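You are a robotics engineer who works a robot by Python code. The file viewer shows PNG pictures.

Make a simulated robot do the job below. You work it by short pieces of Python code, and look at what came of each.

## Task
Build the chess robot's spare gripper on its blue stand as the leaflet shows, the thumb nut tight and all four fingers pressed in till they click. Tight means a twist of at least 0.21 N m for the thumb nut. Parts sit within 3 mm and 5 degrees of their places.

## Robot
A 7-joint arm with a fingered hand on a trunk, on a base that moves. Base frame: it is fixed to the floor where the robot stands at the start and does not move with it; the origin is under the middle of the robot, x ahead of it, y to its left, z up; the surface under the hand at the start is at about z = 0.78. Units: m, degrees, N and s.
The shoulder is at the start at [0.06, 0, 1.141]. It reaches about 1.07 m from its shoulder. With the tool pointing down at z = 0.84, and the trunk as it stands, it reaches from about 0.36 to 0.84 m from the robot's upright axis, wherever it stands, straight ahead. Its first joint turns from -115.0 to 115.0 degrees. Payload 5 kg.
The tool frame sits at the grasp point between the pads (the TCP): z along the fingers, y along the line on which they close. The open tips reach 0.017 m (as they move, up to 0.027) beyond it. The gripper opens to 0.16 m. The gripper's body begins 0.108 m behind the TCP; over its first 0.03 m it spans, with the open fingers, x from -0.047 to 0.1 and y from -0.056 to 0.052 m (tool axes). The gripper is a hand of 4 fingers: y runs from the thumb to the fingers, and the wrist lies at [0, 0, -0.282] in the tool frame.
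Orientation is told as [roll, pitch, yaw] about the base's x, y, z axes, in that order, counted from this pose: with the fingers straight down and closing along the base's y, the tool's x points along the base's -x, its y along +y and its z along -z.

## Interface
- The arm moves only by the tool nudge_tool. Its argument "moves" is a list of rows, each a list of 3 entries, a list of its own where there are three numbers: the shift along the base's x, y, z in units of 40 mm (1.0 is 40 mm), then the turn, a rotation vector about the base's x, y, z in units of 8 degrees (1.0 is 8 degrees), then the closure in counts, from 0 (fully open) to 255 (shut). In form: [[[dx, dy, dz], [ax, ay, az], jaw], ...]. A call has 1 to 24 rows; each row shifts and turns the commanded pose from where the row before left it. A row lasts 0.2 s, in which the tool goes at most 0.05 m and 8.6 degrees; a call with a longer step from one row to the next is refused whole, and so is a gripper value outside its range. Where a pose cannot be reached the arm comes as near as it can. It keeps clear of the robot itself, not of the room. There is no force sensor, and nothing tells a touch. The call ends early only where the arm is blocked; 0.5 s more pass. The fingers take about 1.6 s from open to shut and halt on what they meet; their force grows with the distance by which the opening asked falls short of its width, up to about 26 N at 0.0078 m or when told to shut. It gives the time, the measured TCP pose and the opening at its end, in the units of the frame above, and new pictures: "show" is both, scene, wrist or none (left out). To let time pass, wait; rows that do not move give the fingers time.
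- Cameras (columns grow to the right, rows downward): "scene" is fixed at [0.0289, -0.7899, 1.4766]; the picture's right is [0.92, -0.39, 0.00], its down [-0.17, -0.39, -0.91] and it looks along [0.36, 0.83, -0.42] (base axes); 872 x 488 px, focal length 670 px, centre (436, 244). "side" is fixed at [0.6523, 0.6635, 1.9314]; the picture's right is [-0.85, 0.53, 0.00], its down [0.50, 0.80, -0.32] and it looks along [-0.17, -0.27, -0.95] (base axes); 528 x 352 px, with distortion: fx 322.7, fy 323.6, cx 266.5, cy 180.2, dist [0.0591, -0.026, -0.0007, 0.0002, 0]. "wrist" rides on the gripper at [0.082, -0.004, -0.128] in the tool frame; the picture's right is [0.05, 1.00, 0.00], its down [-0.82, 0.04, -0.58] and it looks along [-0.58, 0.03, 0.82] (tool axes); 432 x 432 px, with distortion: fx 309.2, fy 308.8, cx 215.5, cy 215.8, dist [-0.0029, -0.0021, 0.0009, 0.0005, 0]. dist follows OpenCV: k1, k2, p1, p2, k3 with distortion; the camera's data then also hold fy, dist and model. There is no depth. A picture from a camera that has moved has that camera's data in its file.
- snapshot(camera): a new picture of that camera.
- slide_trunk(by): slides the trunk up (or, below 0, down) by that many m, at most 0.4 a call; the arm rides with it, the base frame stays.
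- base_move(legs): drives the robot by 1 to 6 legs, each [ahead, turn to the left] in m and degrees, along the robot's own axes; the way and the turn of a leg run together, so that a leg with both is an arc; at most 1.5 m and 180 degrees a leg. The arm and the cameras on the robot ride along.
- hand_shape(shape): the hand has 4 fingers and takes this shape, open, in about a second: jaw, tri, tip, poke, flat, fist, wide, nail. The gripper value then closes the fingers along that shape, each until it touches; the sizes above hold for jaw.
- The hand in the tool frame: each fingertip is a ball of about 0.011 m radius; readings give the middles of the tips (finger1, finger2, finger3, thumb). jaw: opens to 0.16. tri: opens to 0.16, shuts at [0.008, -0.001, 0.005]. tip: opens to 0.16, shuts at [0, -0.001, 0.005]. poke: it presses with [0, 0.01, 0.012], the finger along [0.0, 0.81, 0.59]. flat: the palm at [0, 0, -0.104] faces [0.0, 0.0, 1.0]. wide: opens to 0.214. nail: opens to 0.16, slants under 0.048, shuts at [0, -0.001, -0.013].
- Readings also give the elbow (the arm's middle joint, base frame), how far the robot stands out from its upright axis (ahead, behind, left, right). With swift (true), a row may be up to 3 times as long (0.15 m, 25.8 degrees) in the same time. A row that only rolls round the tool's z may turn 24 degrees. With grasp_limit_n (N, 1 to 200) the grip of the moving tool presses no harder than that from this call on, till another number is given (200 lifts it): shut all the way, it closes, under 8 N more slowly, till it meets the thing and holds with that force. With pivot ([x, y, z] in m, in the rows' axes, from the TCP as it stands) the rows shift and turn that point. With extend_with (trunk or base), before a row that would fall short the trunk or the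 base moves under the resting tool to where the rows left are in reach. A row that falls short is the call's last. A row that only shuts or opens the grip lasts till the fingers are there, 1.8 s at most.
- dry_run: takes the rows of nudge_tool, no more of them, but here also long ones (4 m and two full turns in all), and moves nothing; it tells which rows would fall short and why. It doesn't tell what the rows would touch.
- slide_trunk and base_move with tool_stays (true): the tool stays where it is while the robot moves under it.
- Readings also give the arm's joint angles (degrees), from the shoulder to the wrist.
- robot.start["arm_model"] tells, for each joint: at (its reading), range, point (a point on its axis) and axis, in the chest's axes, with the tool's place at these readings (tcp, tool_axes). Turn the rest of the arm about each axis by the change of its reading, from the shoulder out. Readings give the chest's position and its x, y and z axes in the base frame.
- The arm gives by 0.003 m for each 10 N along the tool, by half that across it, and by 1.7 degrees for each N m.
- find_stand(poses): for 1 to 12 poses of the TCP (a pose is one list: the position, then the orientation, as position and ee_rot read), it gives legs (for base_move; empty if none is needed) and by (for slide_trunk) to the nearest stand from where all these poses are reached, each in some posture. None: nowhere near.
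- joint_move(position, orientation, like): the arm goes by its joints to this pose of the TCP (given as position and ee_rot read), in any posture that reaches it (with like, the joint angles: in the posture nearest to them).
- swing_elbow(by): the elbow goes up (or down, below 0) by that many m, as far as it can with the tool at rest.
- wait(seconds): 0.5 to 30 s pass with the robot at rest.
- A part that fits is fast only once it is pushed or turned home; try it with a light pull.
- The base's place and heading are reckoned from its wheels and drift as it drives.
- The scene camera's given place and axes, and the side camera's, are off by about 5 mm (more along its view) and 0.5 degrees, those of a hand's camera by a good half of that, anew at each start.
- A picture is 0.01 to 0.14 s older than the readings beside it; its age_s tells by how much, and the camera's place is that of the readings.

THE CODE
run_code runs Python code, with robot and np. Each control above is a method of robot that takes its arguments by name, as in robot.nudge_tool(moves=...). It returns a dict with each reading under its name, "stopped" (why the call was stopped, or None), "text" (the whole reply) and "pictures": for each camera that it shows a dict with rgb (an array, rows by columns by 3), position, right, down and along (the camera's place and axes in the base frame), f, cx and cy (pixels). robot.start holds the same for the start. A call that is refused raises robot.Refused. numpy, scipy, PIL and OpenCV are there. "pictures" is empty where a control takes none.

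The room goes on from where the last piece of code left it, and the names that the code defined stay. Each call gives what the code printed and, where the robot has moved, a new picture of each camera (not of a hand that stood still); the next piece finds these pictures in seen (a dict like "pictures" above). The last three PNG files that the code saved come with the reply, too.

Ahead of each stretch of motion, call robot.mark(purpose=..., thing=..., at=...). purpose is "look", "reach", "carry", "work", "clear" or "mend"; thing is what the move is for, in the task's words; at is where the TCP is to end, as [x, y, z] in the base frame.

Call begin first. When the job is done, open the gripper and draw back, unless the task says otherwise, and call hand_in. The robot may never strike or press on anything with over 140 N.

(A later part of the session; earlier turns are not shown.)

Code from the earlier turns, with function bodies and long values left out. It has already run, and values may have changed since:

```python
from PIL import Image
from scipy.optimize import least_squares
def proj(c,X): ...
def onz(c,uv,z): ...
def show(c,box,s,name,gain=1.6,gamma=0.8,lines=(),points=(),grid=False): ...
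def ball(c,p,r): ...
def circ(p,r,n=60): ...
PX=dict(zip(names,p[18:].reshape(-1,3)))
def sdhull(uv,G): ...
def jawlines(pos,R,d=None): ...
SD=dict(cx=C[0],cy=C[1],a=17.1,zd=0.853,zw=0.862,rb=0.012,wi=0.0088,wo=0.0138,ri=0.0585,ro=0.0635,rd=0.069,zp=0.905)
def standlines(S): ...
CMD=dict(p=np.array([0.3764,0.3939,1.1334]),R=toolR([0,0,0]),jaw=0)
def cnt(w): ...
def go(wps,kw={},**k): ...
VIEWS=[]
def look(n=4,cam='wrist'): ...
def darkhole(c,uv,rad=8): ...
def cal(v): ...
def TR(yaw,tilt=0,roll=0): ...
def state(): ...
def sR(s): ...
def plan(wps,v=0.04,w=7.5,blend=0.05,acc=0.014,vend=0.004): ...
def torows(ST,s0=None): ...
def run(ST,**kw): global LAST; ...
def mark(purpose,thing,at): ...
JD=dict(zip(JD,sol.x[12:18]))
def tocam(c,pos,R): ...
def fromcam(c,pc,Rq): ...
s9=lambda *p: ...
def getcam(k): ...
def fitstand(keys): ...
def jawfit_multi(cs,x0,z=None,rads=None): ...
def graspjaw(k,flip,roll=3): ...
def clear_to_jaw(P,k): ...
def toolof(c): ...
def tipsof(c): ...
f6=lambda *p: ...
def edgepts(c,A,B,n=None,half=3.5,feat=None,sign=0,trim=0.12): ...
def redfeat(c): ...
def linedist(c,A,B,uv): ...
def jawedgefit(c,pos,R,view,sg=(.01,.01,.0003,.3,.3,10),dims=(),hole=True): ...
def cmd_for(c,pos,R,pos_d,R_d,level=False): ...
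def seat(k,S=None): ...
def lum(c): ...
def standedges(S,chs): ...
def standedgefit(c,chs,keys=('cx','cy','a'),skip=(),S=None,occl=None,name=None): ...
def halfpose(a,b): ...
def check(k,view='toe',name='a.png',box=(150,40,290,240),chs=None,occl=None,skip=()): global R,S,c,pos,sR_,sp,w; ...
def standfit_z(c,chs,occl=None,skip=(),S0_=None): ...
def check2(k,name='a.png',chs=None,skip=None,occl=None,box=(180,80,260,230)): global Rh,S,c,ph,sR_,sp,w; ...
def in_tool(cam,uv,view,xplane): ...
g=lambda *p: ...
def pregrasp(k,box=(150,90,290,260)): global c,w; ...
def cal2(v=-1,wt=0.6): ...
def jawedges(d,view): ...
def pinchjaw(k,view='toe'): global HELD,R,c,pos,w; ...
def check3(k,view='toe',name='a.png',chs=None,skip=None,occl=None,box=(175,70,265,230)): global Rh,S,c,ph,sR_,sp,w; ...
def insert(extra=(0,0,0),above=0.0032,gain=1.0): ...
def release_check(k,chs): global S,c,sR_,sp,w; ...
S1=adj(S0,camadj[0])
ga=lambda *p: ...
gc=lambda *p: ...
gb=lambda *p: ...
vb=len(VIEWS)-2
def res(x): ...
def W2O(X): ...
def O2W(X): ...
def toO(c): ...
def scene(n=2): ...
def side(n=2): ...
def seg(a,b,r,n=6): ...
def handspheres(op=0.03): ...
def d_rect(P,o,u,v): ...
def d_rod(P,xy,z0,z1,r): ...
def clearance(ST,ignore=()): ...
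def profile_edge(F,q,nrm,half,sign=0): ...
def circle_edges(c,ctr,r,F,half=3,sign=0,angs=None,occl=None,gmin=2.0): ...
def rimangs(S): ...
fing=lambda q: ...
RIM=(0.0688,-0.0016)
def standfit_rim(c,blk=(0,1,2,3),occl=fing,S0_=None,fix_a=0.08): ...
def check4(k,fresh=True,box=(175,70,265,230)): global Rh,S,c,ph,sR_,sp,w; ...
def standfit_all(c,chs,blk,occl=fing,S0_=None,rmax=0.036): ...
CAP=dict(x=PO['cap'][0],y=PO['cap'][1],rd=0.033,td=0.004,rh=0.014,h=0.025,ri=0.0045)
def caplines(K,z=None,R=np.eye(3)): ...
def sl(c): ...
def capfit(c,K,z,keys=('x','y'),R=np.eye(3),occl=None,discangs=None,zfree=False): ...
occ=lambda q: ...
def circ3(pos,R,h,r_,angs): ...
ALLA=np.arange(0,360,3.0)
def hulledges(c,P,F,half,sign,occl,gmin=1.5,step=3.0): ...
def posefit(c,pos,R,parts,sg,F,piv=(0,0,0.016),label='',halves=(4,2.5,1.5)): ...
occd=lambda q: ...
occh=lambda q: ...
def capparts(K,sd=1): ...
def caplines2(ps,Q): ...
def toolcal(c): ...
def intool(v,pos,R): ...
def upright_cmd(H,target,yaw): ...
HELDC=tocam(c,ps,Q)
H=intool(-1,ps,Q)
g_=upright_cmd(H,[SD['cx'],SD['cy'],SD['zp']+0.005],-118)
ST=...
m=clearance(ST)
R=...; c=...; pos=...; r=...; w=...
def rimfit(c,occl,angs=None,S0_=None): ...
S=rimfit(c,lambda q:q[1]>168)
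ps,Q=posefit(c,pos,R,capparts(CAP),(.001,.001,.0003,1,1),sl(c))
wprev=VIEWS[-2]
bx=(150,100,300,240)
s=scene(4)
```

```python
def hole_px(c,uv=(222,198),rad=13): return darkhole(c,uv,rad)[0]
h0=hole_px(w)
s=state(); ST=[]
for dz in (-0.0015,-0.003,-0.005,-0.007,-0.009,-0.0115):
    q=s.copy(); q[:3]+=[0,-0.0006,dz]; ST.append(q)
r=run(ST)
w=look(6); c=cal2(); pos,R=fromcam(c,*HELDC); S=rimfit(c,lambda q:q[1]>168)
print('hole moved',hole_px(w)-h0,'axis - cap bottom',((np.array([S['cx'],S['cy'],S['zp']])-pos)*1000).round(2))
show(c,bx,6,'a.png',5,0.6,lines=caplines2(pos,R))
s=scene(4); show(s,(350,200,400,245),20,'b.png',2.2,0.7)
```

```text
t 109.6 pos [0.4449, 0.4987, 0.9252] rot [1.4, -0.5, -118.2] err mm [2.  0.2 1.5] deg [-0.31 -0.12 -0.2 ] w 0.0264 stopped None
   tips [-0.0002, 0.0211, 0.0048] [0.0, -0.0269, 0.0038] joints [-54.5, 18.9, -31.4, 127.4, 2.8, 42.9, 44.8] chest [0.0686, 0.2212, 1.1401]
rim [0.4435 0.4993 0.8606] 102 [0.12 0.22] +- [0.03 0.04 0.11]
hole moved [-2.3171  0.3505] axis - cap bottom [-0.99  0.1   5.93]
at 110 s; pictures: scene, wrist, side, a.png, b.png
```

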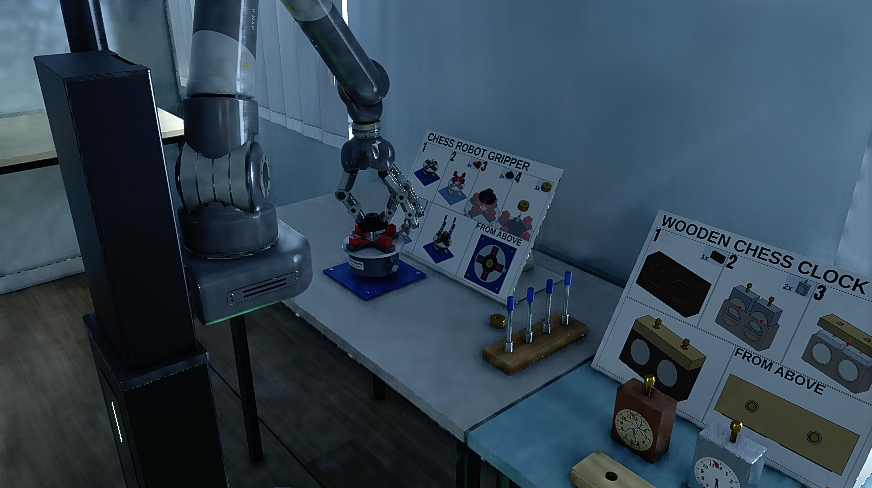

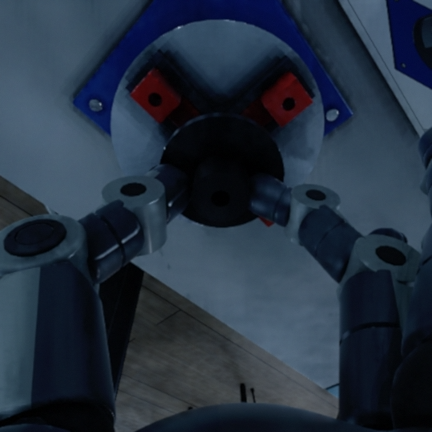

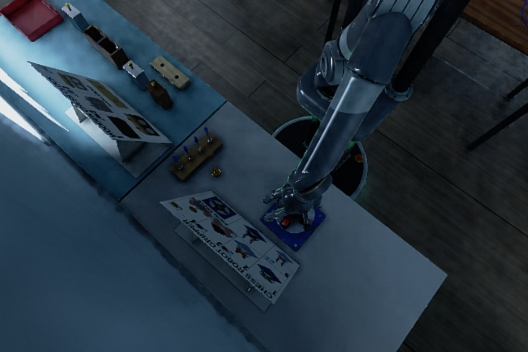

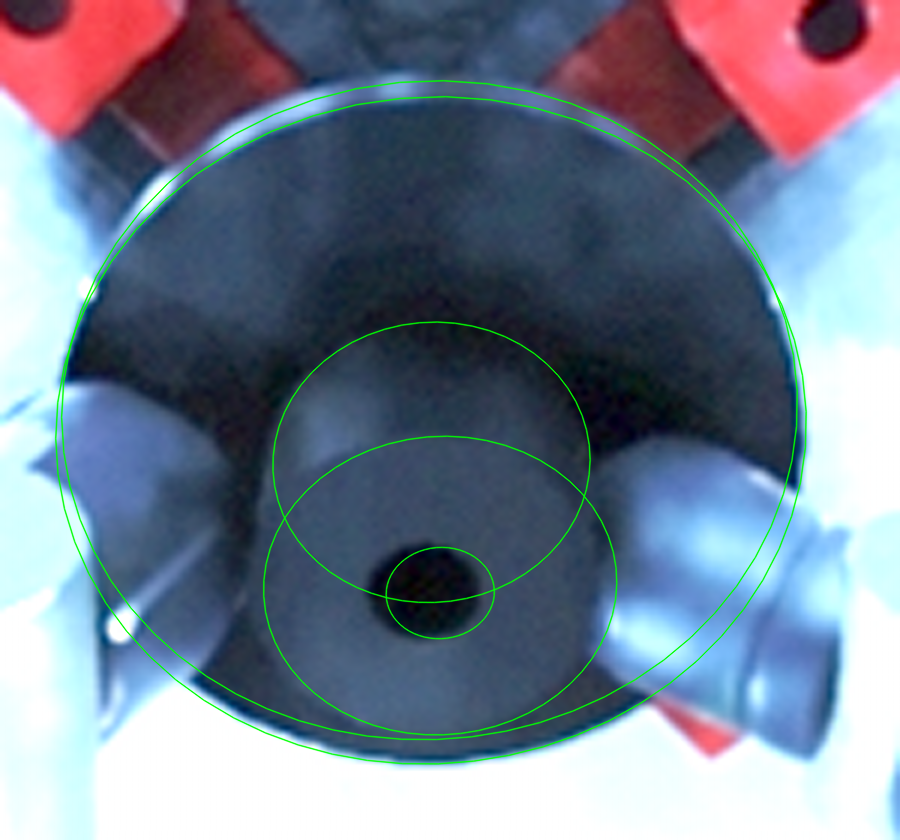

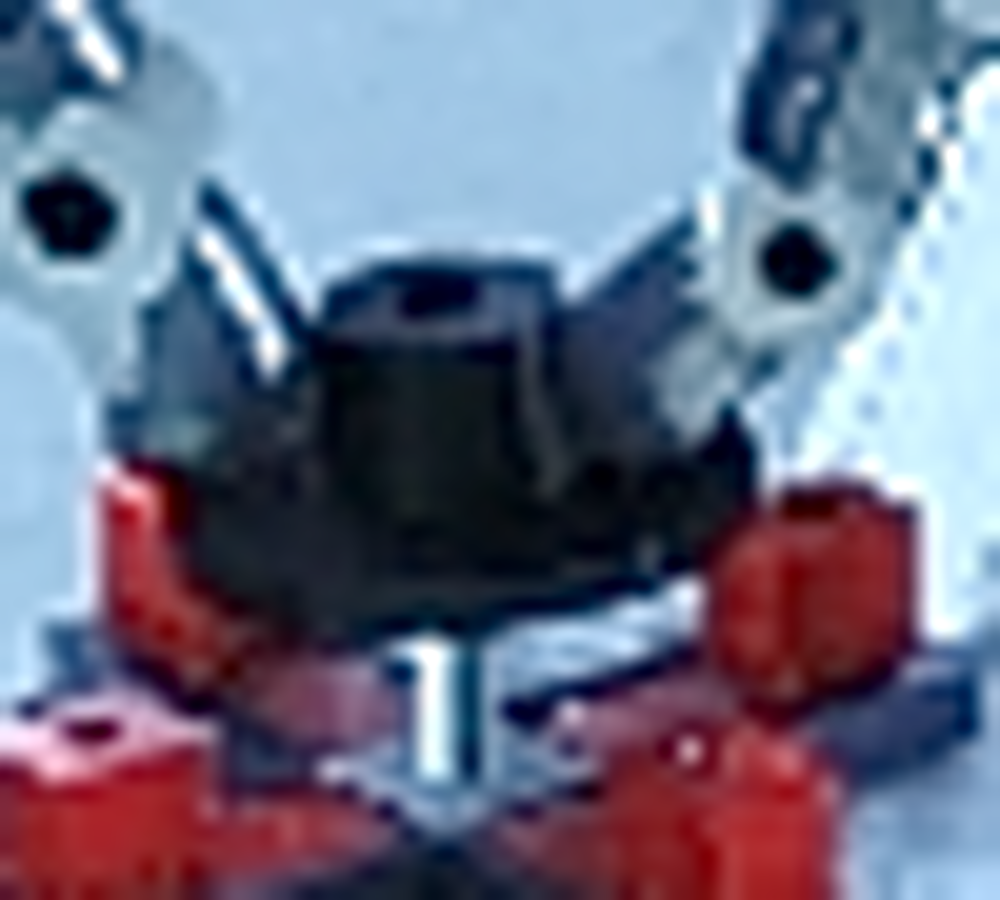

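```python
occd2=lambda q: occd(q) or (q[1]<140) or (q[1]>212 and q[0]>255)
parts=[(lambda p,Q:np.vstack([circ3(p,Q,0,CAP['rd'],ALLA),circ3(p,Q,CAP['td'],CAP['rd'],ALLA)]),1,occd2,1.0),
       (lambda p,Q:circ3(p,Q,CAP['td'],CAP['rd'],ALLA),1,lambda q:q[1]>135,0.7),
       (lambda p,Q:circ3(p,Q,CAP['h'],CAP['ri'],ALLA),1,None,1.5)]
cp=cal2(len(VIEWS)-2); a_=posefit(cp,*fromcam(cp,*HELDC),parts,(.002,.002,.0003,4,2),sl(cp),label='before')
ps,Q=posefit(c,pos,R,parts,(.002,.002,.0003,4,2),sl(c),label='now')
print('axis - cap bottom',((np.array([S['cx'],S['cy'],S['zp']])-ps)*1000).round(2),np.degrees(Q[:2,2]))
show(c,bx,6,'a.png',5,0.6,lines=caplines2(ps,Q))
```

```text
before shift mm [ 0.61  0.14 -1.43] turn [ 1.47 -0.16] +- [0.11 0.07 0.22 0.26 0.17] n [40, 34, 18] med [-0.06, 0.07, 0.2] axis (hand-yaw frame) deg [-0.39 -1.67]
now shift mm [ 0.64 -0.8  -1.09] turn [ 2.78 -0.06] +- [0.11 0.07 0.21 0.27 0.17] n [39, 33, 18] med [-0.1, 0.08, 0.23] axis (hand-yaw frame) deg [-0.2  -2.87]
axis - cap bottom [-0.67  0.67  7.  ] [-2.4389  1.5177]
at 110 s; pictures: a.png
```

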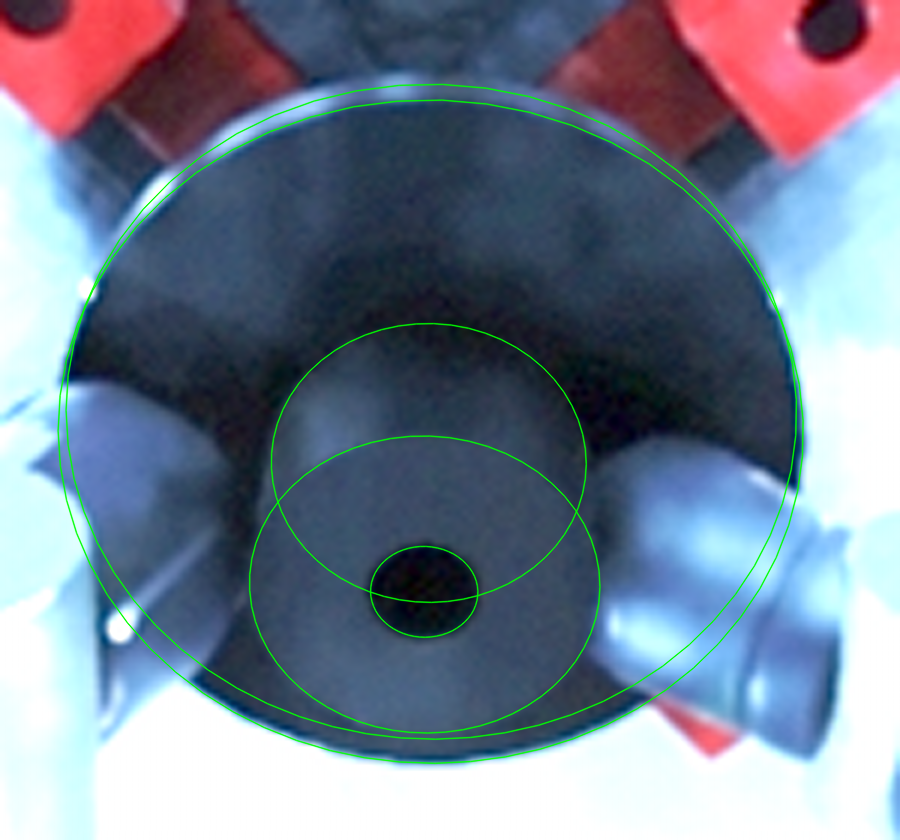

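```python
s=state(); piv=pos; ST=[]
def rolled(s,droll,piv):
    q=s.copy(); q[6]+=droll; q[:3]=piv+sR(q)@sR(s).T@(s[:3]-piv); return q
for f_,dz in ((0.6,-0.001),(1,-0.003),(1,-0.006),(1,-0.009),(1,-0.012),(1,-0.014)):
    q=rolled(s,-1.3*f_,piv); q[:3]+=[-0.0009*f_,0.0004*f_,dz]; ST.append(q)
r=run(ST)
w=look(6); c=cal2(); pos,R=fromcam(c,*HELDC); S=rimfit(c,lambda q:q[1]>168)
ps,Q=posefit(c,pos,R,parts,(.002,.002,.0003,4,2),sl(c),label='now')
print('hole moved',hole_px(w)-h0,'axis - cap bottom',((np.array([S['cx'],S['cy'],S['zp']])-ps)*1000).round(2),np.degrees(Q[:2,2]))
show(c,bx,6,'a.png',5,0.6,lines=caplines2(pos,R))
s=scene(4); show(s,(350,200,400,250),20,'b.png',2.2,0.7)
```

```text
t 111.1 pos [0.4434, 0.4989, 0.9092] rot [-0.2, -0.5, -118.3] err mm [ 1.   0.2 -0.5] deg [-0.17  0.14 -0.3 ] w 0.0263 stopped None
   tips [-0.0002, 0.0211, 0.0048] [-0.0002, -0.0253, 0.0039] joints [-51.8, 20.9, -29.5, 127.2, 6.2, 42.2, 41.7] chest [0.0687, 0.2212, 1.1401]
rim [0.4444 0.4988 0.8611] 94 [0.15 0.25] +- [0.04 0.04 0.13]
now shift mm [ 0.47 -0.72 -0.69] turn [ 3.   -0.06] +- [0.11 0.06 0.21 0.24 0.18] n [41, 27, 15] med [-0.03, 0.08, 0.12] axis (hand-yaw frame) deg [-0.42 -1.68]
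hole moved [-3.7816  2.4761] axis - cap bottom [ 0.39 -0.03 20.96] [-1.2876  1.1623]
at 111 s; pictures: scene, wrist, side, a.png, b.png
```

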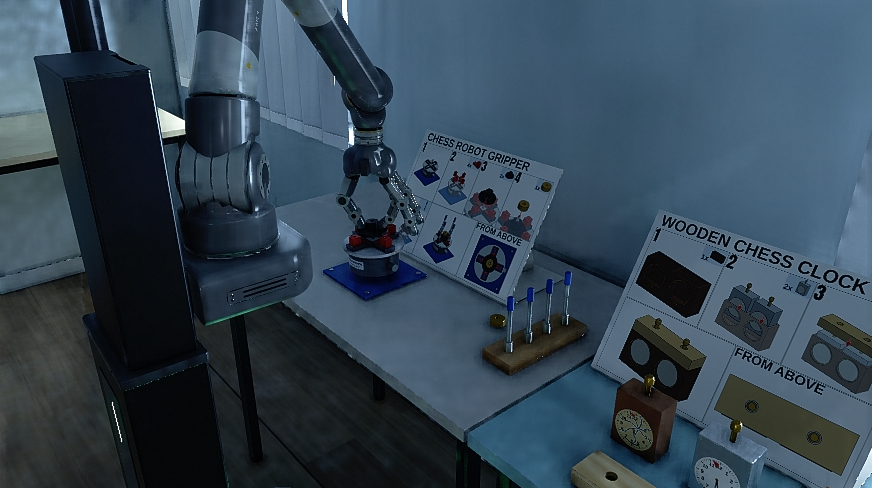

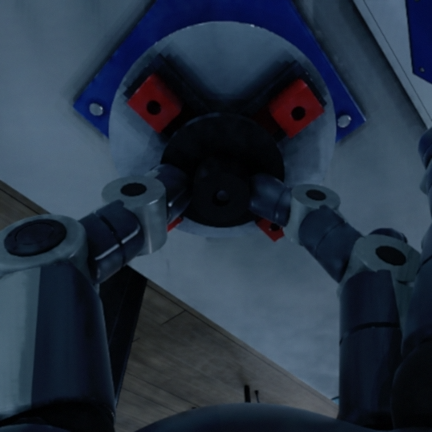

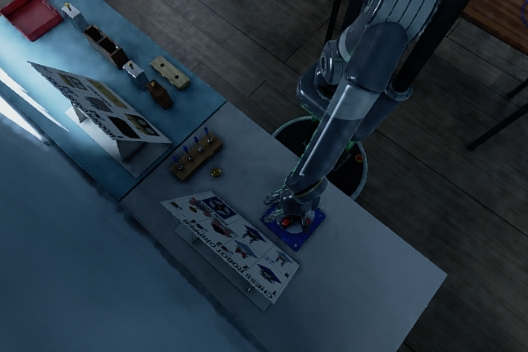

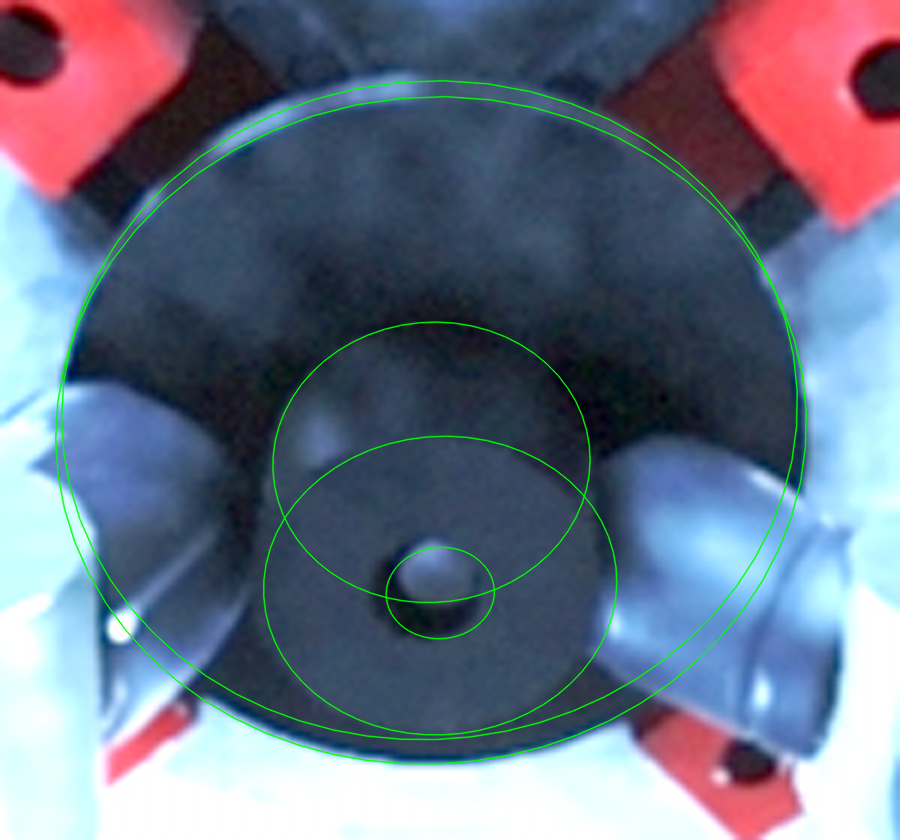

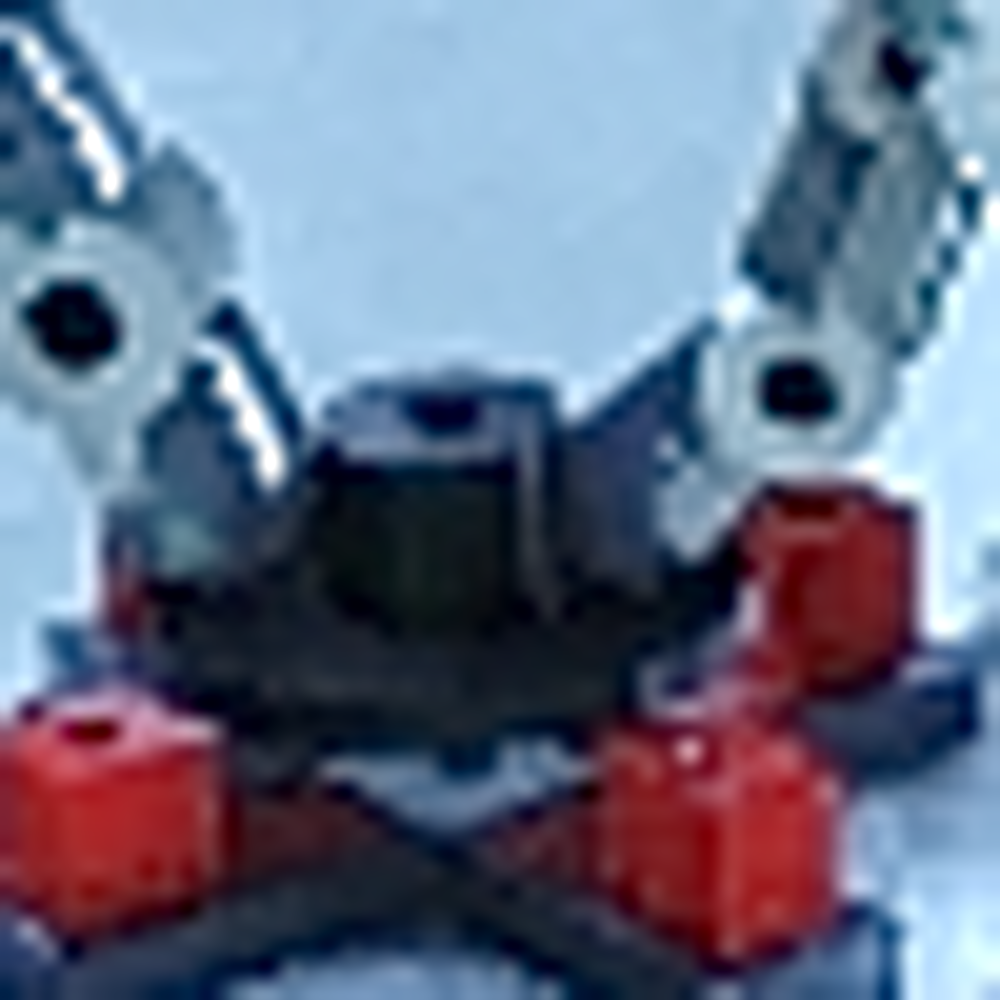

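```python
ST=plan([dict(dp=[0,0,-0.0188])],v=0.004,acc=0.002,vend=0.0015); clearance(ST); print(len(ST))
r=run(ST)
w=look(6); c=cal2(); pos,R=fromcam(c,*HELDC); S=rimfit(c,lambda q:q[1]>168)
print('block top - cap bottom (held)',((np.array([S['cx'],S['cy'],S['zw']])-pos)*1000).round(2))
show(c,(100,50,340,280),4.5,'a.png',4,0.6,lines=caplines(dict(CAP,x=S['cx'],y=S['cy']),S['zw']))
s=scene(4); show(s,(345,205,405,255),18,'b.png',2.2,0.7)
```

```text
clearance mm (row, sphere): {'leaflet': (55, 5, 48), 'post': (0, 0, 36), 'disc': (12, 5, 36), 'tower0': (17, 5, 35), 'tower1': (15, 5, 21), 'tower2': (12, 5, 21), 'tower3': (15, 5, 35)}
6
t 112.6 pos [0.4441, 0.4988, 0.8942] rot [-0.2, -0.5, -118.1] err mm [1.7 0.1 3.3] deg [-0.17  0.14 -0.1 ] w 0.0265 stopped None
   tips [-0.0002, 0.0211, 0.0048] [-0.0001, -0.0272, 0.0038] joints [-50.2, 23.0, -28.0, 127.5, 9.0, 39.5, 40.4] chest [0.0685, 0.221, 1.1403]
rim [0.4435 0.4994 0.8593] 86 [0.18 0.31] +- [0.04 0.04 0.18]
block top - cap bottom (held) [-0.11 -0.02 -2.85]
at 113 s; pictures: scene, wrist, side, a.png, b.png
```

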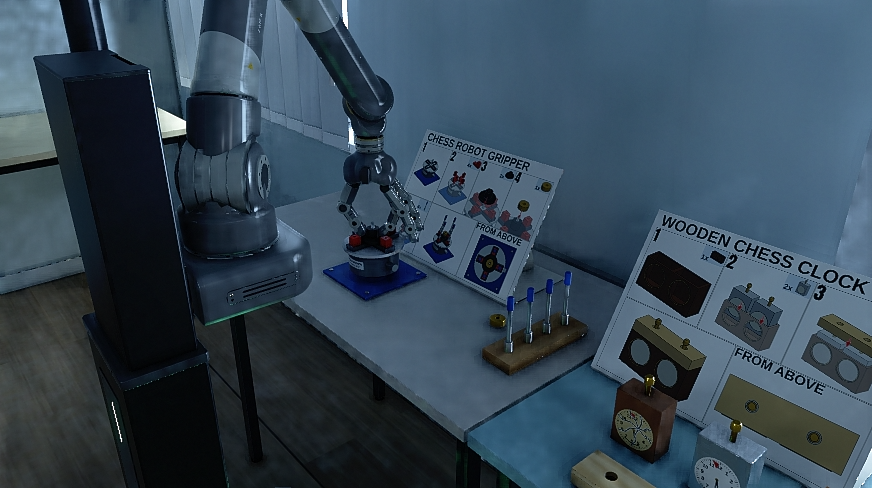

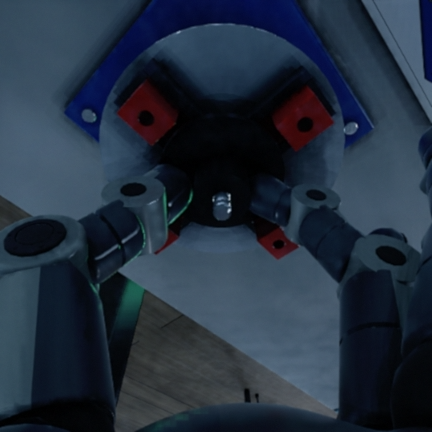

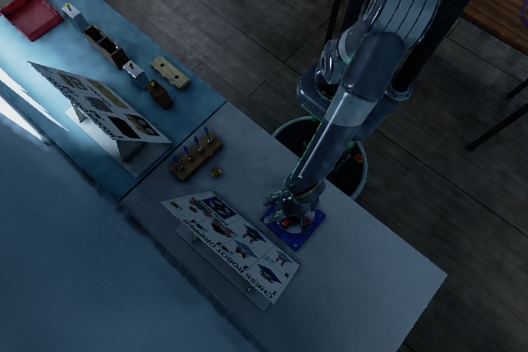

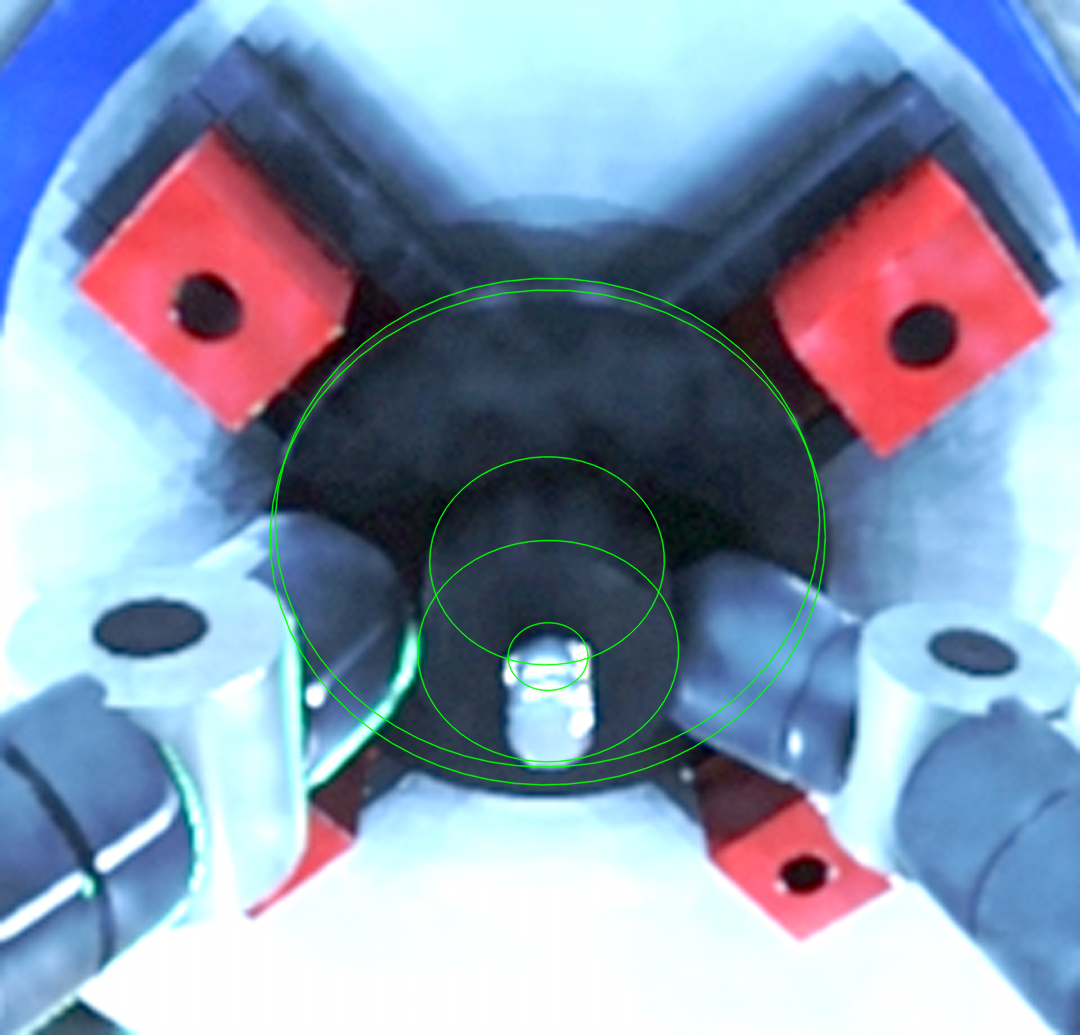

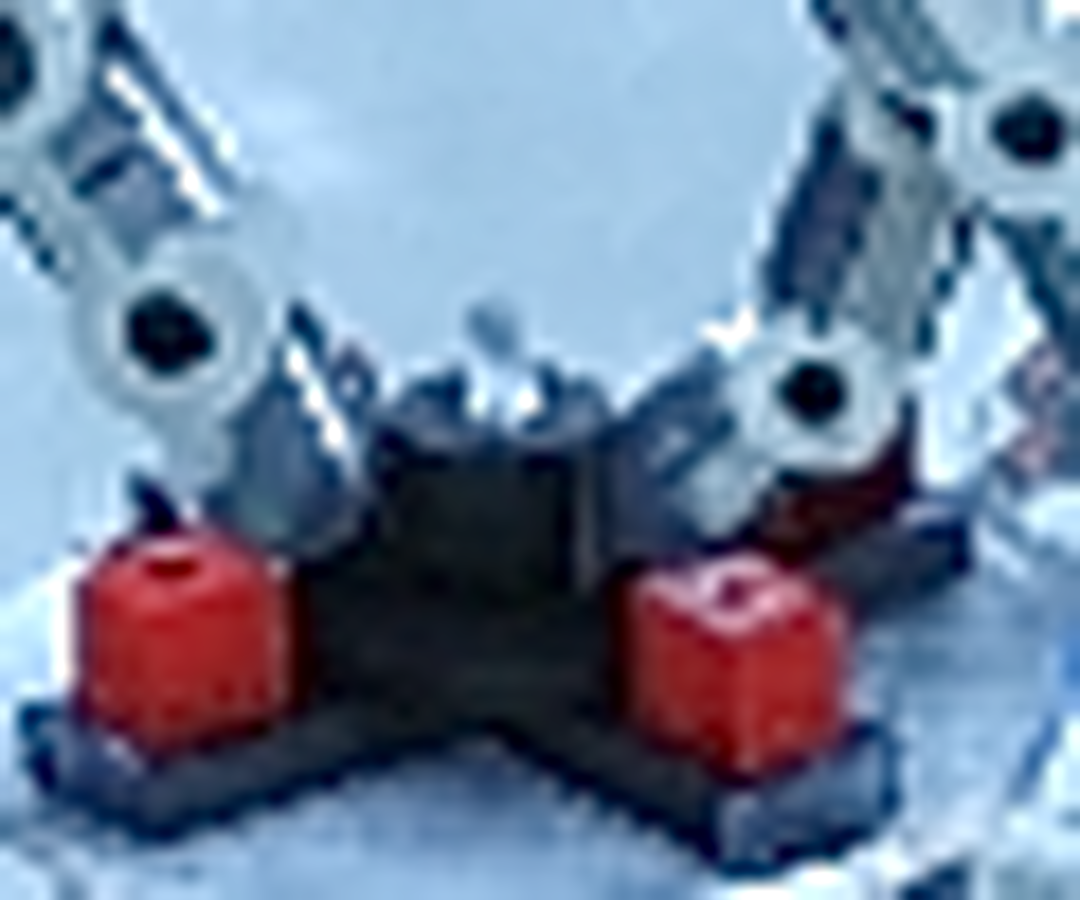

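```python
mark('clear','black cap on the post',CMD['p']+[0,0,0.05])
s=state(); s[2]+=0.0025; s[5]=cnt(0.034); s2=s.copy(); s2[5]=cnt(0.040)
r=run([s,s2])
w=look(8); c=cal2(); S=rimfit(c,lambda q:q[1]>168); VCAPSEAT=len(VIEWS)-1
show(c,(150,100,300,250),7,'a.png',4,0.6,lines=caplines(dict(CAP,x=S['cx'],y=S['cy']),S['zw'])+[circ([S['cx'],S['cy'],S['zp']],0.003)])
NUT=dict(r=0.015,h=0.014,ri=0.0035)
def nutlines(p,Q=np.eye(3)): return [circ([0,0,h],r_)@Q.T+p for h,r_ in ((0,NUT['r']),(NUT['h'],NUT['r']),(NUT['h'],NUT['ri']))]
def yel(c):
    im=c['rgb'].astype(float); return (0.5*(im[...,0]+im[...,1])-im[...,2])/(im.sum(2)/3+10)*60
cs=[S1,cal2(vb),cal2(10),cal2(11),cal(4),cal(0)]
x=np.array([*PX['nut'][:2],0.7815,0.015,0.014]+[0,0]*len(cs))
def nutP(x): return np.vstack([circ3(x[:3],np.eye(3),0,x[3],ALLA),circ3(x[:3],np.eye(3),x[4],x[3],ALLA)])
for half in (2.5,1.5):
    U=[hulledges(cc,nutP(x),yel(cc),half,-1,None,gmin=3,step=1.5) for cc in cs]
    sol=least_squares(lambda x:np.r_[np.concatenate([sdhull(proj(cc,nutP(x))+x[5+2*i:7+2*i],u)/0.4 for i,(cc,u) in enumerate(zip(cs,U))]),x[5:]/0.4],x,x_scale=[.001]*5+[.3]*2*len(cs),loss='cauchy'); x=sol.x
print(x,[len(u) for u in U]); NUT.update(r=x[3],h=x[4]); NW=x[:3].copy()
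Image.fromarray(np.hstack([show(cc,np.r_[proj(cc,NW+[0,0,.007])[0]-20,proj(cc,NW+[0,0,.007])[0]+20].round(),9,None,2.4,0.7,lines=nutlines(NW))[:350,:350] for cc in cs[:4]])).save('b.png')
s=scene(4); show(s,(345,205,405,255),18,'c.png',2.2,0.7)
```

```text
t 114.0 pos [0.4426, 0.4996, 0.8961] rot [0.0, -0.5, -118.1] err mm [0.2 0.9 2.7] deg [-0.27 -0.04 -0.1 ] w 0.0411 stopped None
   tips [0.0001, 0.0314, 0.0054] [0.0, -0.0331, 0.0054] joints [-50.8, 22.8, -28.3, 127.6, 8.6, 39.5, 41.1] chest [0.0684, 0.221, 1.1402]
rim [0.444  0.4985 0.8601] 91 [0.17 0.3 ] +- [0.04 0.04 0.15]
[ 0.5904  0.2013  0.7826  0.0142  0.0158  0.1586 -0.0546 -0.0321 -0.2381 -0.0939 -0.0196 -0.289  -0.3536 -0.028   0.6674 -0.8028  0.9105] [33, 66, 53, 53, 44, 39]
at 114 s; pictures: scene, wrist, side, a.png, b.png, c.png
```

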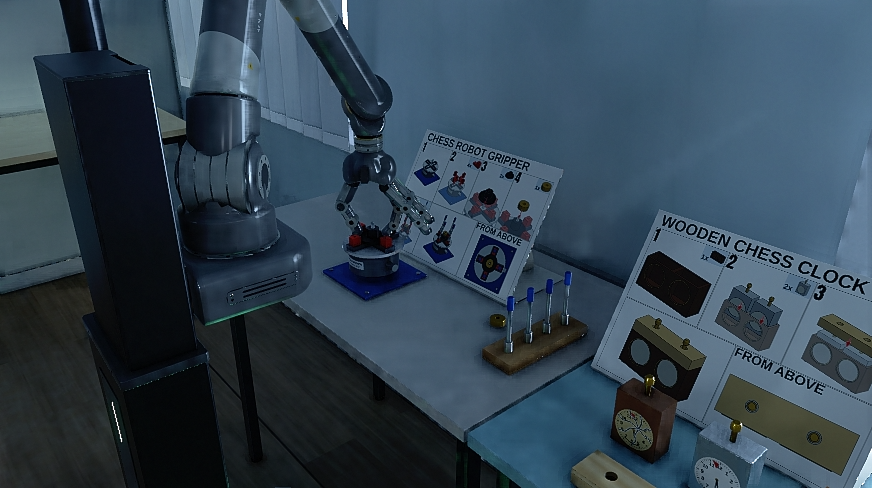

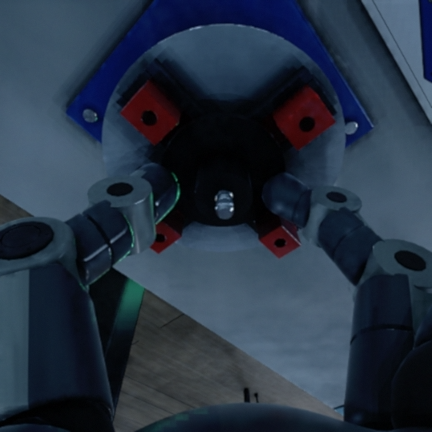

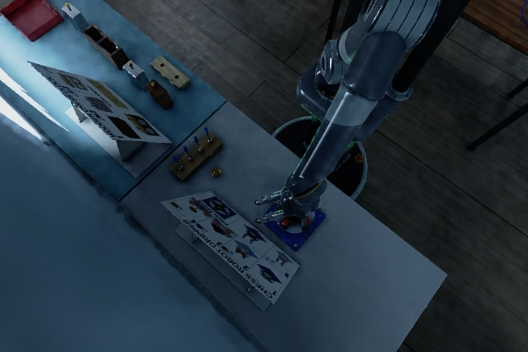

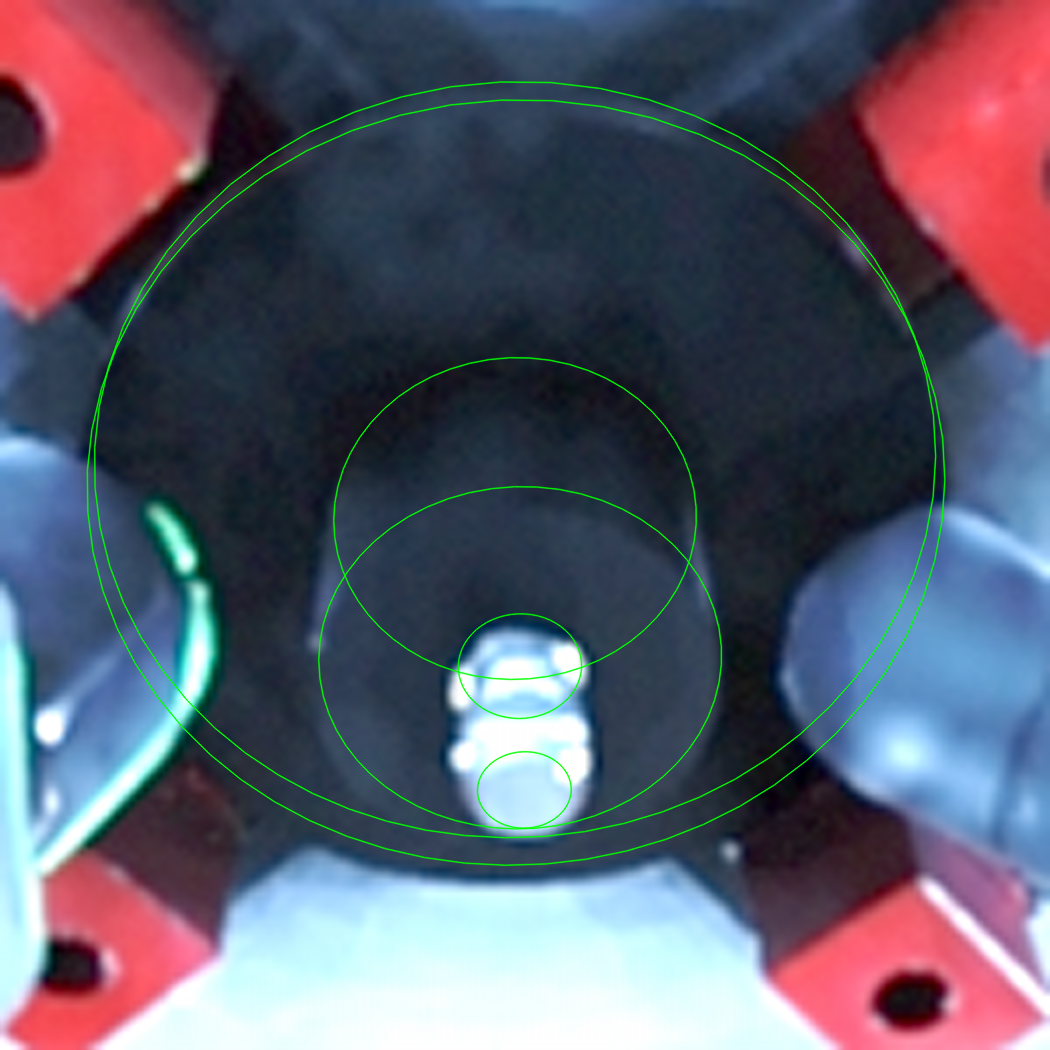

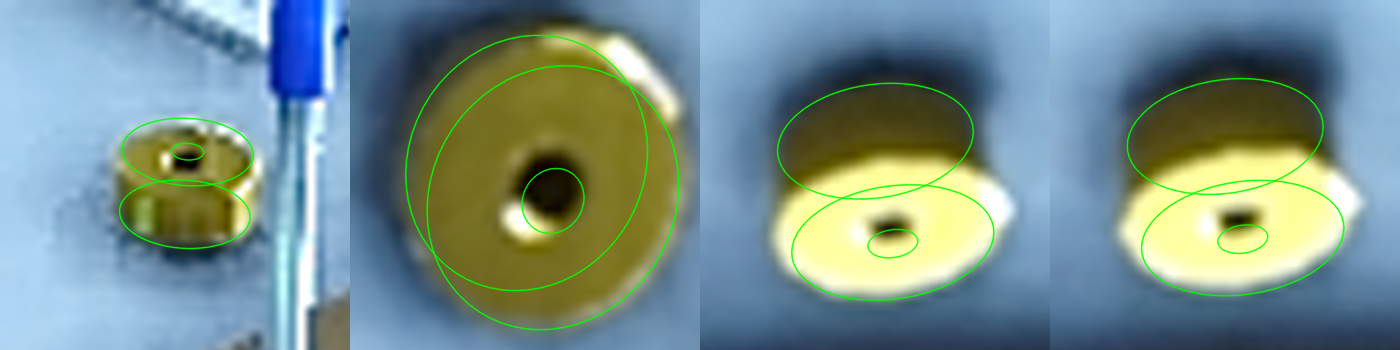

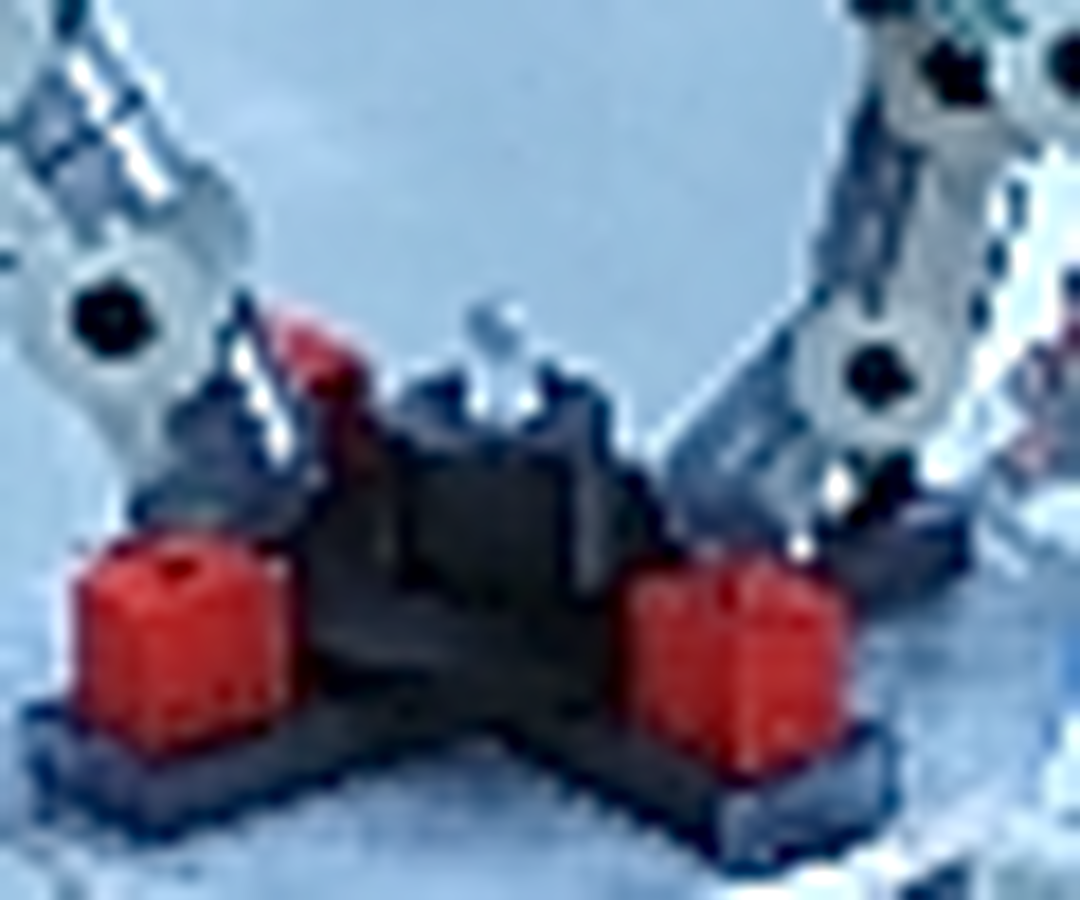

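```python
NUT.update(r=0.015,h=0.0138); NO=W2O([0.5904,0.2012,0.7815])
r=go([dict(dp=[0.004,-0.012,0.065])],v=0.03,acc=0.012,vend=0.003)
r=robot.hand_shape(shape='nail'); LAST=r; CMD['jaw']=0; print(r['fingertips'],r['width'])
for yw in (20,30,40,50):
    s=np.r_[NO[0],NO[1],0.785,yw,0,cnt(0.05),0]; s0_=s.copy(); s0_[2]=0.95
    keep=dict(CMD); CMD.update(p=s0_[:3],yaw=yw,tilt=0,roll=0,jaw=s[5]); print(yw,end=' '); clearance(np.array([s0_+(s-s0_)*t for t in np.linspace(0,1,8)])); CMD.update(keep)
```

```text
5 rows
t 115.4 pos [0.4484, 0.4874, 0.9587] rot [-0.1, -0.4, -118.2] err mm [2.  0.7 0.3] deg [-0.13  0.   -0.2 ] w 0.0384 stopped None
   tips [0.0001, 0.0316, 0.0071] [0.0, -0.0331, 0.0054] joints [-53.3, 14.1, -32.4, 126.7, -1.7, 49.1, 43.2] chest [0.0685, 0.2211, 1.1401]
[[0.03, 0.1243, -0.0146], [0.0001, 0.0902, 0.0075], [-0.0296, 0.1229, -0.0131], [-0.0001, -0.0902, 0.005]] 0.1597
20 clearance mm (row, sphere): {'leaflet': (26, 7, 60), 'f2': (21, 5, 12), 'f3': (18, 5, 12), 'f4': (58, 5, 12)}
30 clearance mm (row, sphere): {'leaflet': (48, 7, 60), 'f1': (46, 7, 0), 'f2': (31, 5, 12), 'f3': (14, 5, 12), 'f4': (49, 5, 12)}
40 clearance mm (row, sphere): {'f1': (30, 7, 0), 'f2': (41, 7, 6), 'f3': (17, 5, 12), 'f4': (41, 5, 12)}
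50 clearance mm (row, sphere): {'f1': (16, 7, 0), 'f2': (39, 7, 0), 'f3': (24, 5, 12), 'f4': (38, 5, 12)}
at 116 s; pictures: scene, wrist, side
```

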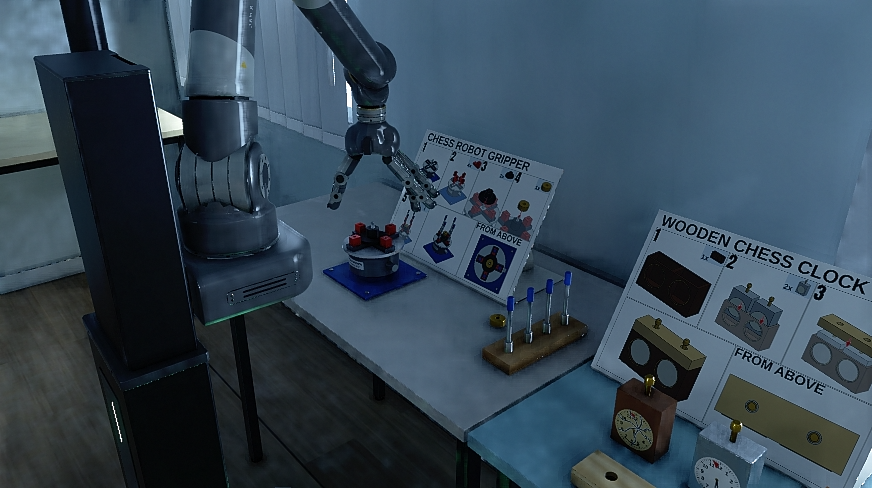

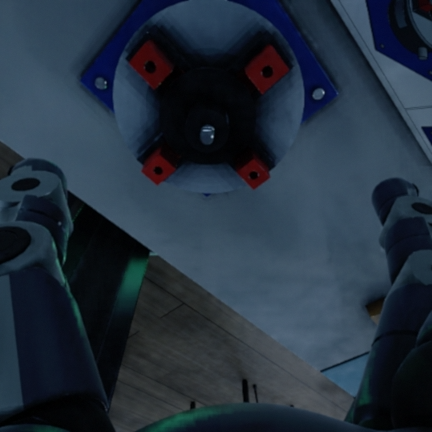

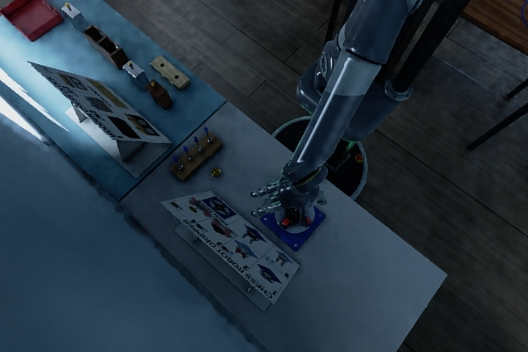

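```python
w=look(8); c=cal2(); VALL=len(VIEWS)-1; S=rimfit(c,lambda q:q[1]>150 and abs(q[0]-208)>25)
HOLE={}
for k in range(4):
    hp=seat(k,S)[0]+[0,0,JD['ht']]; X=onz(c,darkhole(c,proj(c,hp)[0],8 if k<2 else 7)[0],hp[2]); HOLE[k]=X-[S['cx'],S['cy'],S['zd']]; print(k,(seat(k,S)[1].T@(X-hp)*1000).round(2))
show(c,(100,0,320,200),5,'a.png',3.5,0.6,lines=caplines(dict(CAP,x=S['cx'],y=S['cy']),S['zw'])+[circ([S['cx'],S['cy'],S['zp']],0.003)])
tp=np.array([NO[0],NO[1],0.785])-TR(44)@[0,-0.0015,0]
mark('reach','thumb nut',tp)
ST=plan([dict(p=[0.52,0.33,0.965],yaw=-30,tilt=0,roll=0,jaw=cnt(0.042),blend=0.08),dict(p=[tp[0],tp[1]+0.005,0.955],yaw=44,blend=0.03),dict(p=[tp[0],tp[1],0.85])],acc=0.016,vend=0.003,w=8.4); print(len(ST))
m=clearance(ST); r=robot.dry_run(moves=torows(ST[np.unique(np.linspace(0,len(ST)-1,24).round().astype(int))])); print(r['text'])
if m>0.01 and r['text'].startswith('every'):
    r=run(ST); print(r['fingertips'])
    w=look(6); c=cal2(); tw=tipsof(w)
    show(c,(100,70,340,260),4.5,'b.png',2.6,0.7,lines=nutlines(NO)+[ball(c,p,0.011) for p in tw])
    s=scene(3); show(s,(440,200,580,350),7,'c.png',2.0,0.7,lines=[ball(s,p,0.011) for p in tw])
```

```text
rim [0.444  0.4989 0.861 ] 109 [0.1 0.2] +- [0.03 0.04 0.08]
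0 [-0.67 -0.13  0.  ]
1 [-0.36 -0.67  0.  ]
2 [-0.23  0.04  0.  ]
3 [-0.62  0.17  0.  ]
24
clearance mm (row, sphere): {'tower2': (57, 2, 21), 'f2': (47, 23, 12), 'f3': (22, 23, 12), 'f4': (43, 23, 12)}
every row is in reach
fingertips at the last pose, as now bent (base frame): [[0.49, 0.272, 0.866], [0.535, 0.268, 0.844], [0.534, 0.313, 0.864], [0.66, 0.139, 0.846]]
t 121.6 pos [0.5978, 0.2044, 0.8518] rot [-0.1, 0.1, 43.7] err mm [1.3 0.8 1.8] deg [-0.14  0.   -0.3 ] w 0.0414 stopped None
   tips [-0.0001, 0.0321, -0.0123] [0.0002, -0.0345, -0.0139] joints [8.5, 32.0, -11.4, 117.6, 2.0, 36.3, -156.5] chest [0.0686, 0.2208, 1.1405]
[[0.0299, 0.1246, -0.015], [-0.0001, 0.0321, -0.0123], [-0.0302, 0.1239, -0.015], [0.0002, -0.0345, -0.0139]]
at 122 s; pictures: scene, wrist, side, a.png, b.png, c.png
```

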